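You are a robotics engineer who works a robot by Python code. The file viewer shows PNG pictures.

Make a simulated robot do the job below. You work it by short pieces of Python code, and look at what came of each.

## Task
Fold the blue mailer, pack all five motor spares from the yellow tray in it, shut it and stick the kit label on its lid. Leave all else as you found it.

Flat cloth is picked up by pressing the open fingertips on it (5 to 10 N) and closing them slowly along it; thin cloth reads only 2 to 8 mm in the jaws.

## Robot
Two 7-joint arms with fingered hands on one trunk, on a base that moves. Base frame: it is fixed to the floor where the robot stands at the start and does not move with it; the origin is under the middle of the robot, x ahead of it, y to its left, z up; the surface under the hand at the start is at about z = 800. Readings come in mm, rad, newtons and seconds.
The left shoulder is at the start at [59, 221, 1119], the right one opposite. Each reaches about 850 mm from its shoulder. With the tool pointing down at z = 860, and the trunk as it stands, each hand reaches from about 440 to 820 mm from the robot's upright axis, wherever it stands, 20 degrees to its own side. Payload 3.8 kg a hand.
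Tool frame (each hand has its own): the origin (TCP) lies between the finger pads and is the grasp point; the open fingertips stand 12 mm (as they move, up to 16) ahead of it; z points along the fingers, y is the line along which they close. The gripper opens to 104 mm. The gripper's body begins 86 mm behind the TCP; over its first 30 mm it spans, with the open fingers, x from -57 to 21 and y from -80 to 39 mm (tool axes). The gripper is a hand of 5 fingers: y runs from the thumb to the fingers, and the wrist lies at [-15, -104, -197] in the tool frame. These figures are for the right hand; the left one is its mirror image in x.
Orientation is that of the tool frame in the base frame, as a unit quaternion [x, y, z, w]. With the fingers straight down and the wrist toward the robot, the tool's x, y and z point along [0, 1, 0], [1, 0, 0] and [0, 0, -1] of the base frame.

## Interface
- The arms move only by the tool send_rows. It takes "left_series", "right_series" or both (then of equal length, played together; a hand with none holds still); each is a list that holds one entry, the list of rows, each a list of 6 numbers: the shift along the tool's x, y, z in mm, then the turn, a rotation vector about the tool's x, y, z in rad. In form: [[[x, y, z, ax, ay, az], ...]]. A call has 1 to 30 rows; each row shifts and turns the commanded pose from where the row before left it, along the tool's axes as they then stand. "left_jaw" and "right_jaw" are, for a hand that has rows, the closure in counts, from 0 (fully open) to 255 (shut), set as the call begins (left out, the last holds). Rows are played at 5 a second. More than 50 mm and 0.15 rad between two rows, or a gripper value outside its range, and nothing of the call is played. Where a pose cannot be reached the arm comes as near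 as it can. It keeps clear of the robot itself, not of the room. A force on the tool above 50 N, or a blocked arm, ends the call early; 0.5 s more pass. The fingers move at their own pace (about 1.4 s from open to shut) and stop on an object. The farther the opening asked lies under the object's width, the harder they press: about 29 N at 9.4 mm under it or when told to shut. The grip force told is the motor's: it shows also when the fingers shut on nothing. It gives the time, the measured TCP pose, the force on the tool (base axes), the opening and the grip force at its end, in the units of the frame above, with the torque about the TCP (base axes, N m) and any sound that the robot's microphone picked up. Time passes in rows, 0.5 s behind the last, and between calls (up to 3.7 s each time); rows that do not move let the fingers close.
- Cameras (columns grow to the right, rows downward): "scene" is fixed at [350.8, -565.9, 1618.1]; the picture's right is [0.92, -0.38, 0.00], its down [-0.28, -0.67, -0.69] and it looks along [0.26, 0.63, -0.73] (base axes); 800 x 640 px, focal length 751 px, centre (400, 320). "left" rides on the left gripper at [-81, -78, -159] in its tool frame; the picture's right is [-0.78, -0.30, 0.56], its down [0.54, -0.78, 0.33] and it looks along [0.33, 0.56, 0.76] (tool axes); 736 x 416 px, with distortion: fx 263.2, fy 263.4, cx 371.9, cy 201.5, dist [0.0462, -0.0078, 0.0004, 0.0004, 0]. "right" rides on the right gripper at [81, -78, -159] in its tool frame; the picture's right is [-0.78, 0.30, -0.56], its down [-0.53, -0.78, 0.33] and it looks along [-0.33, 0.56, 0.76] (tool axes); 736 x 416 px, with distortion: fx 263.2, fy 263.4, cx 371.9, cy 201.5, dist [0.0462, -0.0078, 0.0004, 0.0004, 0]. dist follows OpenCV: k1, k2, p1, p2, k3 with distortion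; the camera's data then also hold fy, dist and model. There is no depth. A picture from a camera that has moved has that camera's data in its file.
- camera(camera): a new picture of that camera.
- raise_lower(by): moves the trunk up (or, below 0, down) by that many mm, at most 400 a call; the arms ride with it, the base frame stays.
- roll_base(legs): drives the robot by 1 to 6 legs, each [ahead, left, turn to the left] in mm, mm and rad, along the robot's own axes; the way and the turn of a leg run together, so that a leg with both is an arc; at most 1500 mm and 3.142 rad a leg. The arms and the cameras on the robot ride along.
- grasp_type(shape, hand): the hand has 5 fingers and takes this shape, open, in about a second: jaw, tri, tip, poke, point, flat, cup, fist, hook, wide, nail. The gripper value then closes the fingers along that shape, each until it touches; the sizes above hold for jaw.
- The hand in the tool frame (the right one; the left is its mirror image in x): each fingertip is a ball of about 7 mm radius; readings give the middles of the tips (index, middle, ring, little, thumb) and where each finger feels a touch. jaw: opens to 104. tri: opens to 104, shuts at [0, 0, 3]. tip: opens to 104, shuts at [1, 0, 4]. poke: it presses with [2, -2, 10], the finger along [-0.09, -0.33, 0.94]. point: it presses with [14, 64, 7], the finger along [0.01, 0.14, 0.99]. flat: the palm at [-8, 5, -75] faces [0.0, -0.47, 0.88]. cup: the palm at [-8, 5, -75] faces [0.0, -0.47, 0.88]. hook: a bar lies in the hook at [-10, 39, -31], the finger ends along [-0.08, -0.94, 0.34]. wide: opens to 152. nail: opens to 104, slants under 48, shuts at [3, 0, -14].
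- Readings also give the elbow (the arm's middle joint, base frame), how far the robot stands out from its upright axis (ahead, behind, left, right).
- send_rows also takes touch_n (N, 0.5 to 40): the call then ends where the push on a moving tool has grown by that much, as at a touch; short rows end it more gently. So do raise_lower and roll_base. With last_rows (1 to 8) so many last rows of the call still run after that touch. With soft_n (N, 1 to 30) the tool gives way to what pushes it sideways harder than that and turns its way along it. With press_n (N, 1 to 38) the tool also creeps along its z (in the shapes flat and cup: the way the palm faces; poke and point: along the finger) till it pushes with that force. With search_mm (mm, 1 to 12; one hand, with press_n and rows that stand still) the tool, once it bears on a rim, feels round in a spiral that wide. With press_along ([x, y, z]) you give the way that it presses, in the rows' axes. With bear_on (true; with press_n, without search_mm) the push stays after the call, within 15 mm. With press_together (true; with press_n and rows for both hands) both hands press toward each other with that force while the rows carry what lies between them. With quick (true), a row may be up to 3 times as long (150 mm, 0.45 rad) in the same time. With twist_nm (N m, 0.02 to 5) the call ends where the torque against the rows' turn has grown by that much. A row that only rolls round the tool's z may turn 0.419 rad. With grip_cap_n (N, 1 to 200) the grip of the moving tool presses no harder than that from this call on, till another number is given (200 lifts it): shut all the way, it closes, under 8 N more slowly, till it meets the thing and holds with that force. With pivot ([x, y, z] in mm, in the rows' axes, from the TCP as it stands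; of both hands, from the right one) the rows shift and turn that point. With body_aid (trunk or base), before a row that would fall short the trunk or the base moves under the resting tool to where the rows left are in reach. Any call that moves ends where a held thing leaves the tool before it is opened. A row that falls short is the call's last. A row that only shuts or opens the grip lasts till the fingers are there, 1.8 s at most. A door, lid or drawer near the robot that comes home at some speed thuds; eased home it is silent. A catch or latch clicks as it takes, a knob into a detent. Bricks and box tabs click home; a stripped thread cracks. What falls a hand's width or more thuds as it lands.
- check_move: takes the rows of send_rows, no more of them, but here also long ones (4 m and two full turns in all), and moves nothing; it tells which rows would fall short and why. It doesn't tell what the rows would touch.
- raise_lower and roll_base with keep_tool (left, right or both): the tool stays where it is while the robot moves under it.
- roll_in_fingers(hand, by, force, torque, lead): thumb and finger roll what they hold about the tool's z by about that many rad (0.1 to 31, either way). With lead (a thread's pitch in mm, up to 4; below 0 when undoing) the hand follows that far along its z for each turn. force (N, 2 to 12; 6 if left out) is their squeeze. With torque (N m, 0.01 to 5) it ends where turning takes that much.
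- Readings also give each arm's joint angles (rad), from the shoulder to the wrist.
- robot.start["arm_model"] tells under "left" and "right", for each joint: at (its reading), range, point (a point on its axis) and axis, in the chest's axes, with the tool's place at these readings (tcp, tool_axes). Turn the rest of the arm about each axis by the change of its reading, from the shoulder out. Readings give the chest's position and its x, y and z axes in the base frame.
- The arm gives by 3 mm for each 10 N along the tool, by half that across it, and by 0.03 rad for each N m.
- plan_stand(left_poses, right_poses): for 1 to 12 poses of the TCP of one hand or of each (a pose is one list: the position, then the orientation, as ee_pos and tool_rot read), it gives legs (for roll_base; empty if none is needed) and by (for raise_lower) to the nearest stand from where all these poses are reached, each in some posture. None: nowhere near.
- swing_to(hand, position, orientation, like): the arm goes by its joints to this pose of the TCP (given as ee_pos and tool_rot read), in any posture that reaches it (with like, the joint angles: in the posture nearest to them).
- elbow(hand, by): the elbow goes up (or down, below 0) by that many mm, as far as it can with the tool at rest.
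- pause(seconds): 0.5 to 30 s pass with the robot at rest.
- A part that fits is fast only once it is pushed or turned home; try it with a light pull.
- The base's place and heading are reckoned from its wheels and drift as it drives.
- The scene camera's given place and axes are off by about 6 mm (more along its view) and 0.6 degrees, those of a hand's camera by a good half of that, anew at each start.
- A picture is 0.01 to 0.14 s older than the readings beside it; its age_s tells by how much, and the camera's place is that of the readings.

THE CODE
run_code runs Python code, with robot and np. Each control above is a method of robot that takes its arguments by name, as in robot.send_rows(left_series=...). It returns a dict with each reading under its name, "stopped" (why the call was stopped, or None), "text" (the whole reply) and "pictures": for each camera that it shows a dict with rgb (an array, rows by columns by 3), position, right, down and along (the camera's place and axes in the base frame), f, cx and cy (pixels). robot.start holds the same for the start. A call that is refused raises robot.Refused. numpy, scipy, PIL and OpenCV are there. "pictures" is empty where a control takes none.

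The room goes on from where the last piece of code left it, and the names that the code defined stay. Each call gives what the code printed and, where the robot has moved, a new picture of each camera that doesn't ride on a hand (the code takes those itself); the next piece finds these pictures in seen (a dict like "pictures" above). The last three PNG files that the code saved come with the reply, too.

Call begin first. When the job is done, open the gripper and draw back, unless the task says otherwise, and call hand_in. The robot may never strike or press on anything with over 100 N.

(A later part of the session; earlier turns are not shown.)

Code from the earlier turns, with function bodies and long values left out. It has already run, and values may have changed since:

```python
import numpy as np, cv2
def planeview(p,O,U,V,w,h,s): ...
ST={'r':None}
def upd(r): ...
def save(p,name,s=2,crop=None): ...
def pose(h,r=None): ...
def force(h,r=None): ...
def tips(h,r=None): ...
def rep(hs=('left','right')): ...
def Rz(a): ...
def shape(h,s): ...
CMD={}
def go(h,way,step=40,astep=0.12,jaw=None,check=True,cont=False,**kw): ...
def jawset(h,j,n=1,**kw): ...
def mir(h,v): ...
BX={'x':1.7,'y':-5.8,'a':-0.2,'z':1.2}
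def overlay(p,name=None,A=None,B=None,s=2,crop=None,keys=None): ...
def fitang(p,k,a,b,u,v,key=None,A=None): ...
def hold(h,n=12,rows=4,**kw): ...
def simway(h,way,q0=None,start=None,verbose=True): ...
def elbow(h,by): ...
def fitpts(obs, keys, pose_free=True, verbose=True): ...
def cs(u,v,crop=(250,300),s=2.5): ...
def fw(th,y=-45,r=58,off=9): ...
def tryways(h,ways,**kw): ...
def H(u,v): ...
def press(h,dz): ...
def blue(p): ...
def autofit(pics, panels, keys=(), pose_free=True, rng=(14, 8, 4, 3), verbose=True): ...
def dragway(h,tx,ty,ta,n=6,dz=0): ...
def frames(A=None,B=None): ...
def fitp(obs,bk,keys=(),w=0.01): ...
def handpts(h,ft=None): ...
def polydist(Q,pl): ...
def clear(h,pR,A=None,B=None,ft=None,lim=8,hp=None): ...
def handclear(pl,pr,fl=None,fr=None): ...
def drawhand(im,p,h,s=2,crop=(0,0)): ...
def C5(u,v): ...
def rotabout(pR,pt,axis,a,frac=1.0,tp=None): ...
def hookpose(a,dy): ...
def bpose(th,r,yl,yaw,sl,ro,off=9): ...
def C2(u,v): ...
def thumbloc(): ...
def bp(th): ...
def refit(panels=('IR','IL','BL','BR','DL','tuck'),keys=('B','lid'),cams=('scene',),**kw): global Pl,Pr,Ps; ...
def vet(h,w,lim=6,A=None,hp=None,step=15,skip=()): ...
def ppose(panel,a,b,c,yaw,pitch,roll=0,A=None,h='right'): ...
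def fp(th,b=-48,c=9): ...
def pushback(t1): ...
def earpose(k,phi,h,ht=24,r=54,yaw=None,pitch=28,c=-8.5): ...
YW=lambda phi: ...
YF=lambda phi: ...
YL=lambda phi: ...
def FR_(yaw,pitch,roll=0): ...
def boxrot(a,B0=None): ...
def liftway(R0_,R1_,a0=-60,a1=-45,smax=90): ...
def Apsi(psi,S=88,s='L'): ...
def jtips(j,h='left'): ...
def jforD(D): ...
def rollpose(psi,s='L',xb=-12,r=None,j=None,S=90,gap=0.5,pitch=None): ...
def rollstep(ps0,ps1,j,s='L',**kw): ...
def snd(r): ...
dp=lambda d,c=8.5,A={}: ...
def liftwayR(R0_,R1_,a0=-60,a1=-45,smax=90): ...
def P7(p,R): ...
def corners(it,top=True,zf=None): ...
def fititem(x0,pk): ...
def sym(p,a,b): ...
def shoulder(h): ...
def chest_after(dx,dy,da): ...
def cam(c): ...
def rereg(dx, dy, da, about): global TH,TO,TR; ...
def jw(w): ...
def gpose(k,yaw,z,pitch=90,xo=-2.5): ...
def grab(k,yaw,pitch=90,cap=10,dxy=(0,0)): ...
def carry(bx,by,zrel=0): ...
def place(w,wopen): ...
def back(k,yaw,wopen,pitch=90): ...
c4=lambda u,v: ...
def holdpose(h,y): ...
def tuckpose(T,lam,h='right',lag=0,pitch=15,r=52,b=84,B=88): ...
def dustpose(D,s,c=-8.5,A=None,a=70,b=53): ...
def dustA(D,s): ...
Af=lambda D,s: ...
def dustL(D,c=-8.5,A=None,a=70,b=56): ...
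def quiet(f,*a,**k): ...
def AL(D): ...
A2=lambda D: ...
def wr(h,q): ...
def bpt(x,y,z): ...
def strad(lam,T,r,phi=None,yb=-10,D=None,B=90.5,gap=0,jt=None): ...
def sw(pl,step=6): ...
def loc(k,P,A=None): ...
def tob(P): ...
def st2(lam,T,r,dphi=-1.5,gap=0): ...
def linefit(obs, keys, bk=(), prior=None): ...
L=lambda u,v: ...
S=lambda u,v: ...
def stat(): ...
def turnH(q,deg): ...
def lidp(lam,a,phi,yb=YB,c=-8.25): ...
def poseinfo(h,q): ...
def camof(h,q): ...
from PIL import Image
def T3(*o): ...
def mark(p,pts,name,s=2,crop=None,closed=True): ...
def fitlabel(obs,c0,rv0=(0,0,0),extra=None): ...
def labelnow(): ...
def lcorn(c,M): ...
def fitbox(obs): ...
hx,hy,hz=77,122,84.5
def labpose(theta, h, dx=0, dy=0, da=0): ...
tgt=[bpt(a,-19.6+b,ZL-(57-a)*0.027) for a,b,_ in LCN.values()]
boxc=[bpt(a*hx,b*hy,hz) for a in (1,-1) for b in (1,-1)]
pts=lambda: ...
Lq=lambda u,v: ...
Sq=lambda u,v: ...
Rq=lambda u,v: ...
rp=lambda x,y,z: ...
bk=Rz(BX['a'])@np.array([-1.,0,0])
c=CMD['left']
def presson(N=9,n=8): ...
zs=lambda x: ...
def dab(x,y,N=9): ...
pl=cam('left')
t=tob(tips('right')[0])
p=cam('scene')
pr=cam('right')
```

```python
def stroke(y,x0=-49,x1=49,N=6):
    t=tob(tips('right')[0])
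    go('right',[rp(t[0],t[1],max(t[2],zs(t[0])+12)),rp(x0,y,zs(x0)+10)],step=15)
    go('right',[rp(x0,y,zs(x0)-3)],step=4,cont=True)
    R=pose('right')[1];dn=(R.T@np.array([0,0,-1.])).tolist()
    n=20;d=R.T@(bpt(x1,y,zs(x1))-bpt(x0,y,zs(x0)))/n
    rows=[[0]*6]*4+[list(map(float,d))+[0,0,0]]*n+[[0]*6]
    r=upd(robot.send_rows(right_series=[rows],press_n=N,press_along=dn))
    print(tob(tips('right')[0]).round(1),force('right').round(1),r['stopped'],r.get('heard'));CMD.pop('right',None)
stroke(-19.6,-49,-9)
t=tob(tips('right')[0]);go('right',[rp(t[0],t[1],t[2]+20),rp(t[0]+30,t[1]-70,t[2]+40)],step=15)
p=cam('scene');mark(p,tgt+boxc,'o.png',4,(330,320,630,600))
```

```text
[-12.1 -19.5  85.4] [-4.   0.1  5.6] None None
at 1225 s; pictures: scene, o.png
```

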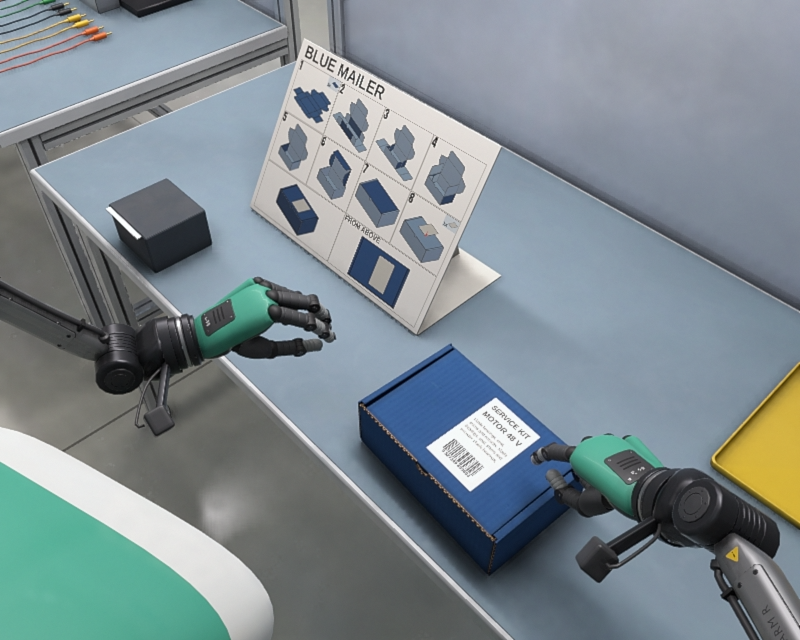

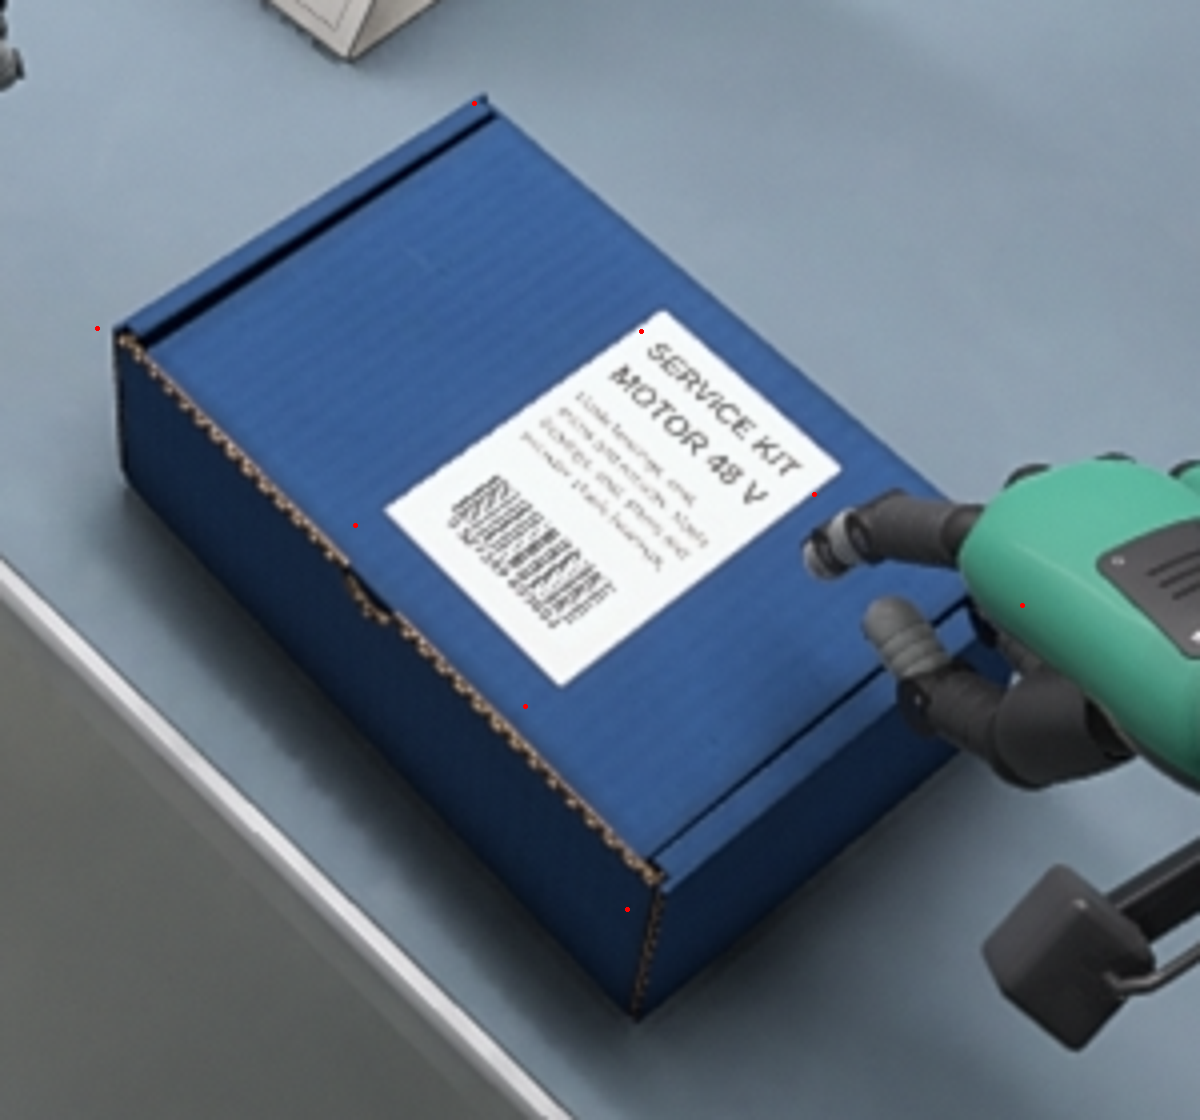

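```python
P,R=pose('right')
go('right',[(P+np.array([0,-30,60.]),R),(np.array([-20,-290,250.]),FR_(45,65))],step=30)
shape('right','jaw');jawset('right',0,n=3)
shape('left','jaw');jawset('left',0,n=3)
w=[(np.array([-10,150,215.]),FR_(-25,65)),(np.array([40,130,230.]),FR_(-25,88))]
if vet('left',w,lim=30): go('left',w,step=30)
upd(robot.pause(seconds=5))
rep()
p=cam('scene');pl=cam('left');pr=cam('right')
Sq=lambda u,v:cs(u,v,(330,320),4)
xs=fitbox([(p,(hx,hy,hz),Sq(485,94)),(p,(-hx,hy,hz),Sq(114,329)),(p,(-hx,-hy,hz),Sq(667,888)),(p,(-hx,-hy,0),Sq(637,1021)),(p,(-hx,hy,0),Sq(122,470))])
BX.update({'x':xs[0],'y':xs[1],'a':xs[2]})
O=bpt(100,150,83)
im=planeview(p,O,Rz(BX['a'])@np.array([0,-1.,0]),Rz(BX['a'])@np.array([-1.,0,0]),300,200,4)
(im if isinstance(im,Image.Image) else Image.fromarray(im)).save('top.png')
save(pl,'l.png',2)
s0=robot.start['pictures']['scene']['rgb']
Image.fromarray(np.hstack([s0,p['rgb']])).save('cmp.png')
```

```text
left p [ 39.4 129.6 228.8] F [ 0.1 -0.   0.1] w 101.6 g 0.1 q [-0.45  2.33  0.54  1.66  2.16 -0.65  0.  ] elb [-359.  302.  483.]
   tips [[90.7, 99.9, 227.7], [97.1, 114.7, 226.2], [104.5, 129.9, 229.9], [109.2, 144.5, 249.7], [-15.4, 154.0, 225.2]]
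right p [ -18.4 -290.4  251.3] F [ 0.1 -0.  -0.1] w 95.8 g 0.1 q [ 2.54  1.28 -2.28  2.05 -1.17  0.46  2.92] elb [-405. -611.  389.]
   tips [[15.9, -247.9, 274.2], [28.4, -259.0, 272.7], [39.5, -270.3, 276.3], [43.0, -290.0, 293.5], [-56.1, -328.2, 224.7]]
[15.12 -6.2  -3.92] rms 0.99
at 1239 s; pictures: scene, top.png, l.png, cmp.png
```

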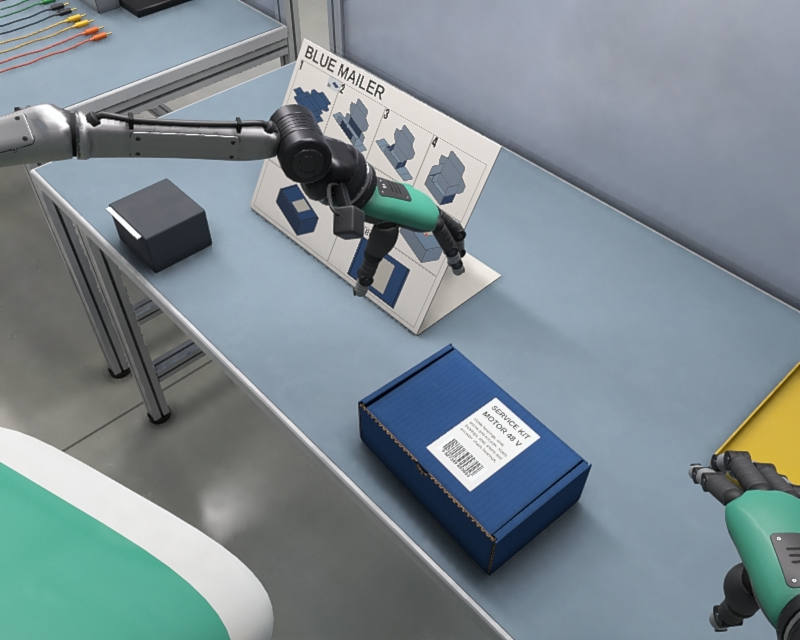

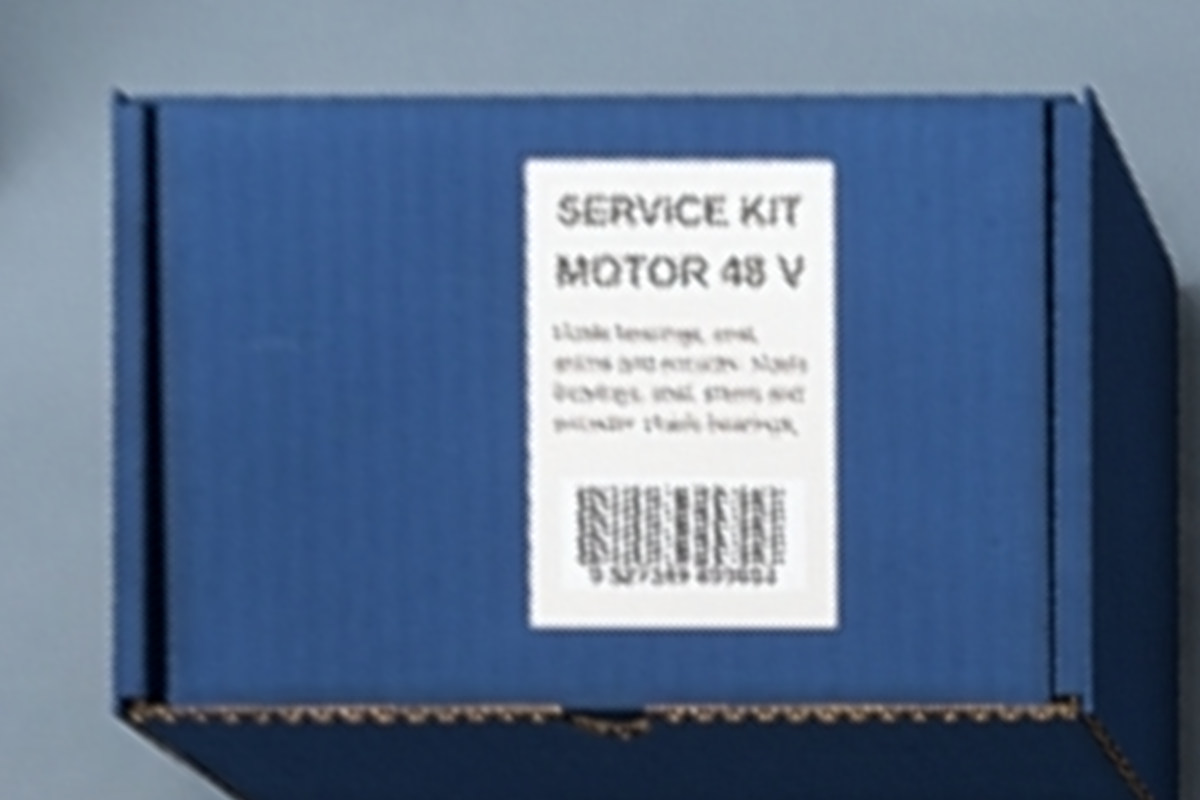

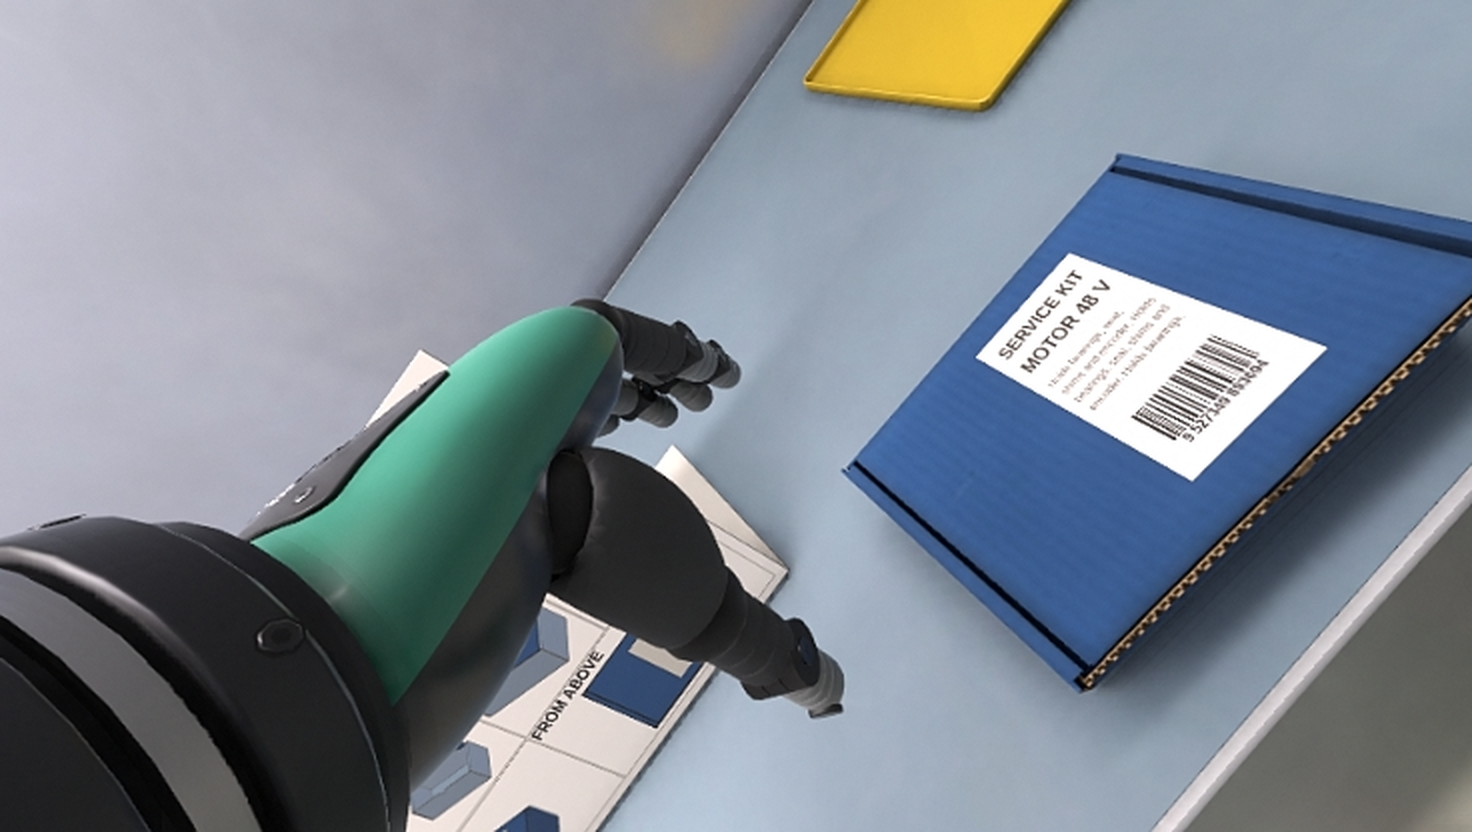

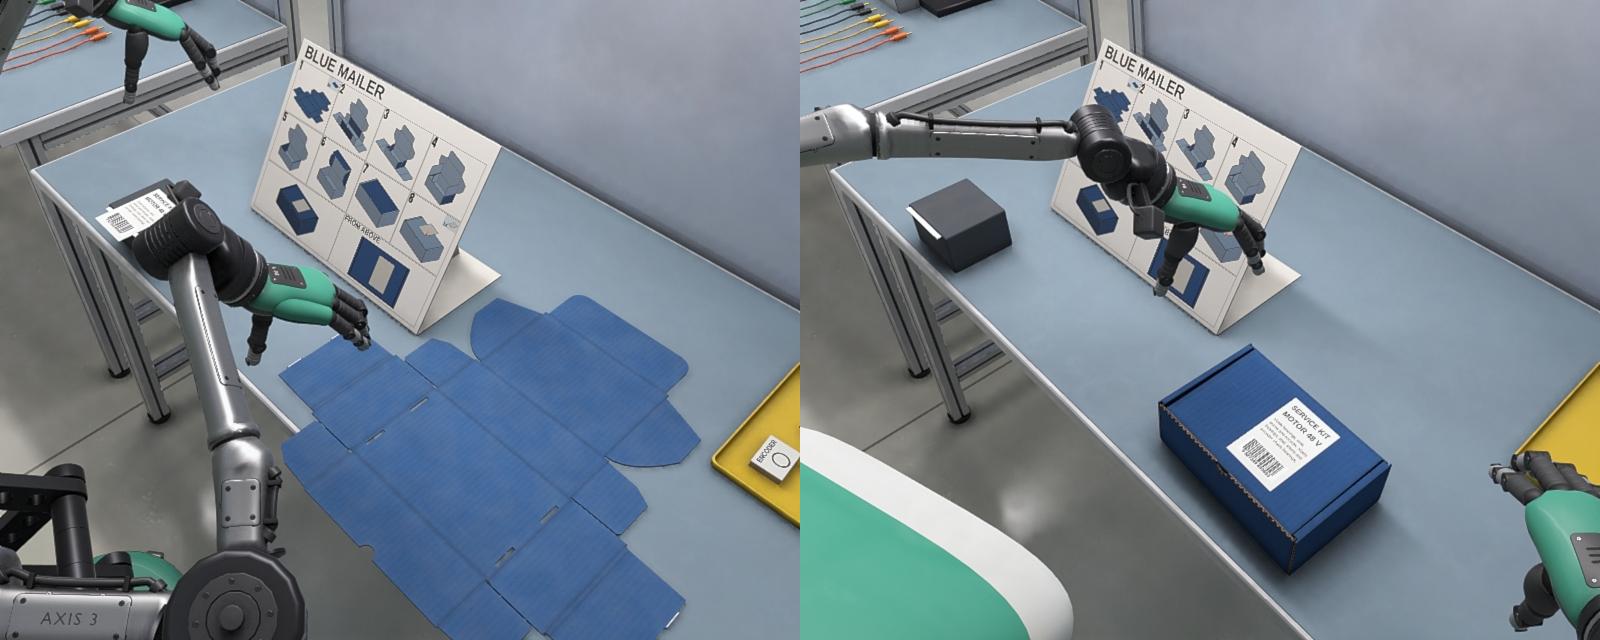

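```python
go('left',[(np.array([-20,170,280.]),FR_(-20,70))],step=30)
r=upd(robot.roll_base(legs=[[-120,0,0]]));print(r['stopped'],r.get('heard'));CMD.clear()
r=upd(robot.pause(seconds=8));print(r.get('heard'))
rep()
p=cam('scene');save(p,'o.png',4,(330,320,630,600))
save(cam('right'),'r.png',2)
```

```text
None None
None
left p [-137.8  167.8  279.7] F [-0.1  0.1 -0. ] w 101.6 g 0.1 q [ 0.2   2.    0.08  2.06  1.78 -0.49  0.26] elb [-593.  369.  448.]
   tips [[-86.6, 143.4, 297.1], [-81.1, 158.5, 295.5], [-76.1, 174.7, 299.2], [-78.4, 191.7, 317.5], [-190.6, 186.2, 257.6]]
right p [-136.5 -291.9  249.6] F [-0.1 -0.   0.1] w 95.8 g 0.0 q [ 2.54  1.28 -2.28  2.04 -1.16  0.47  2.92] elb [-526. -615.  388.]
   tips [[-102.1, -249.3, 272.3], [-89.6, -260.4, 270.8], [-78.5, -271.7, 274.3], [-74.9, -291.4, 291.5], [-174.3, -329.7, 223.3]]
at 1253 s; pictures: scene, o.png, r.png
```

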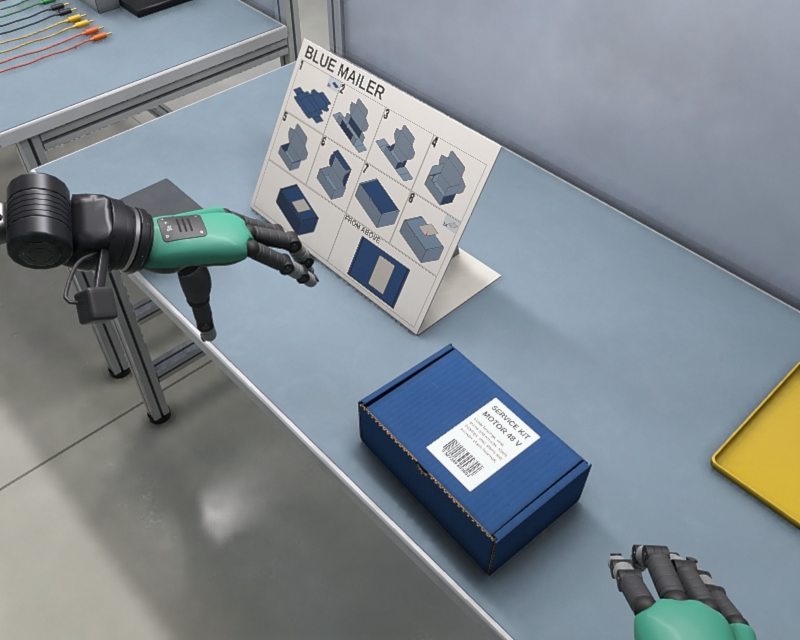

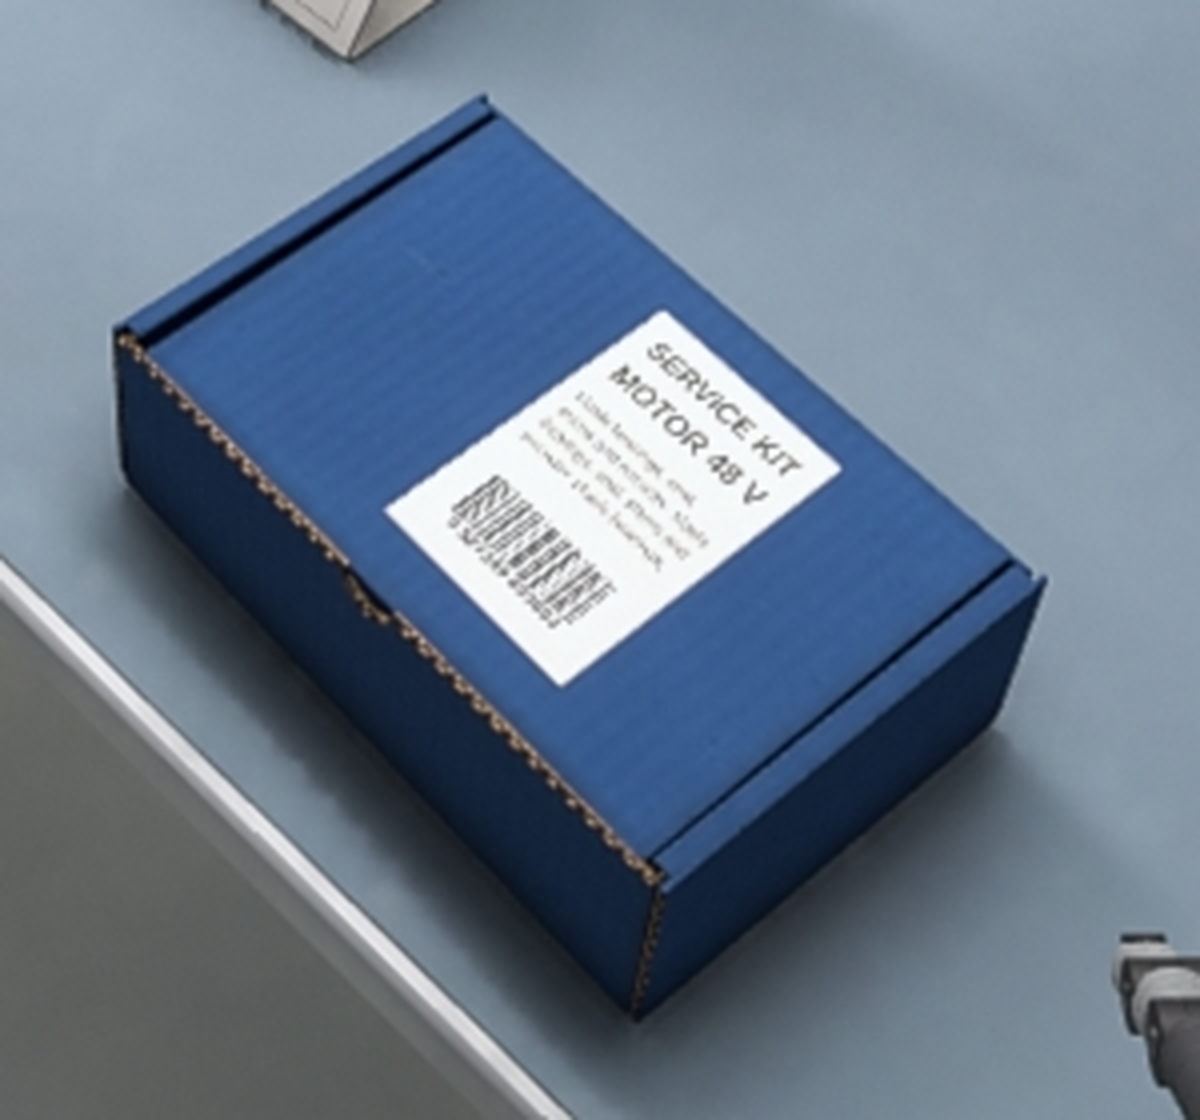

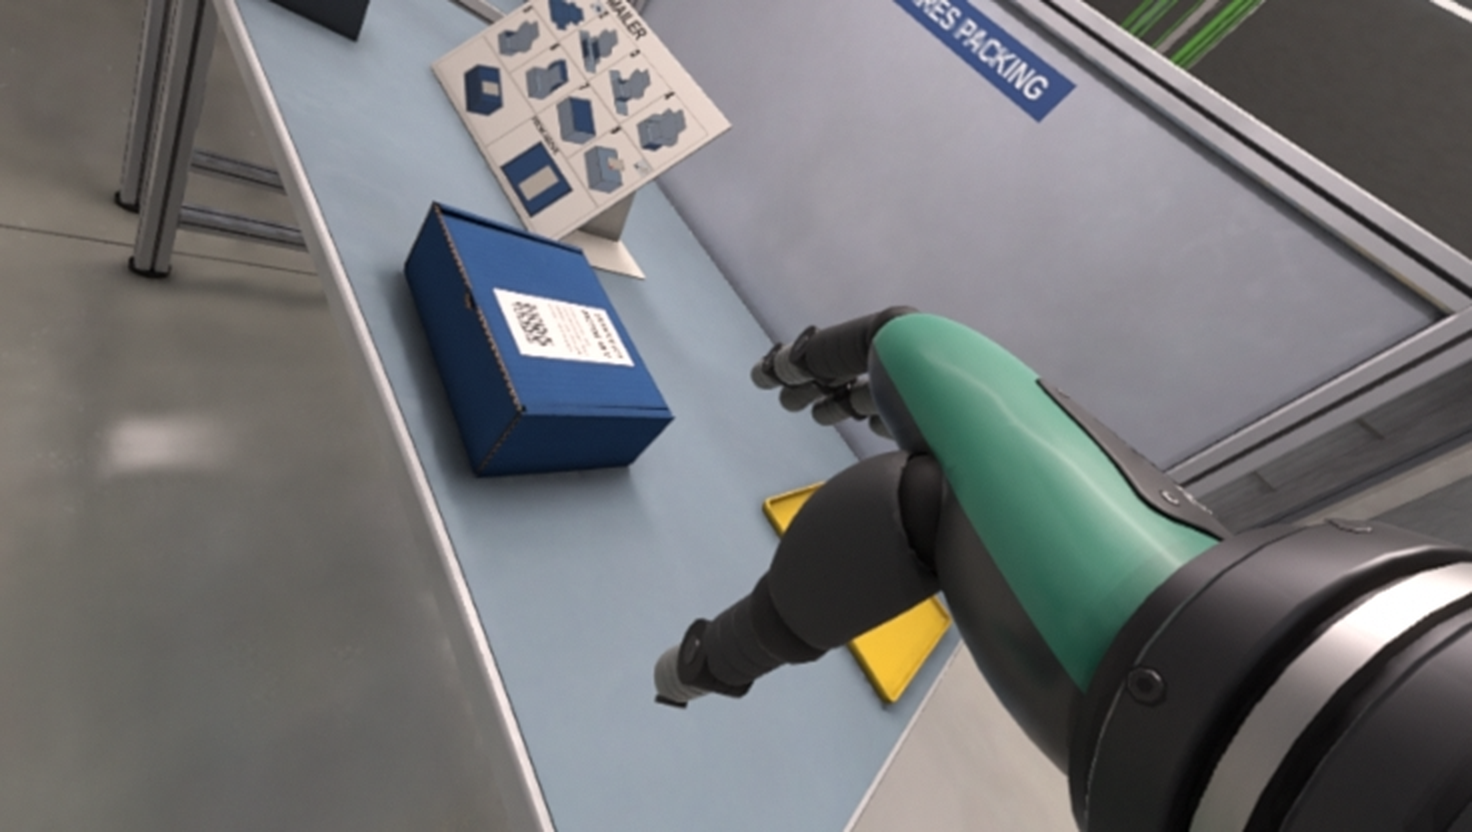

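Request:
hand_in()

```text
Handed in.
```

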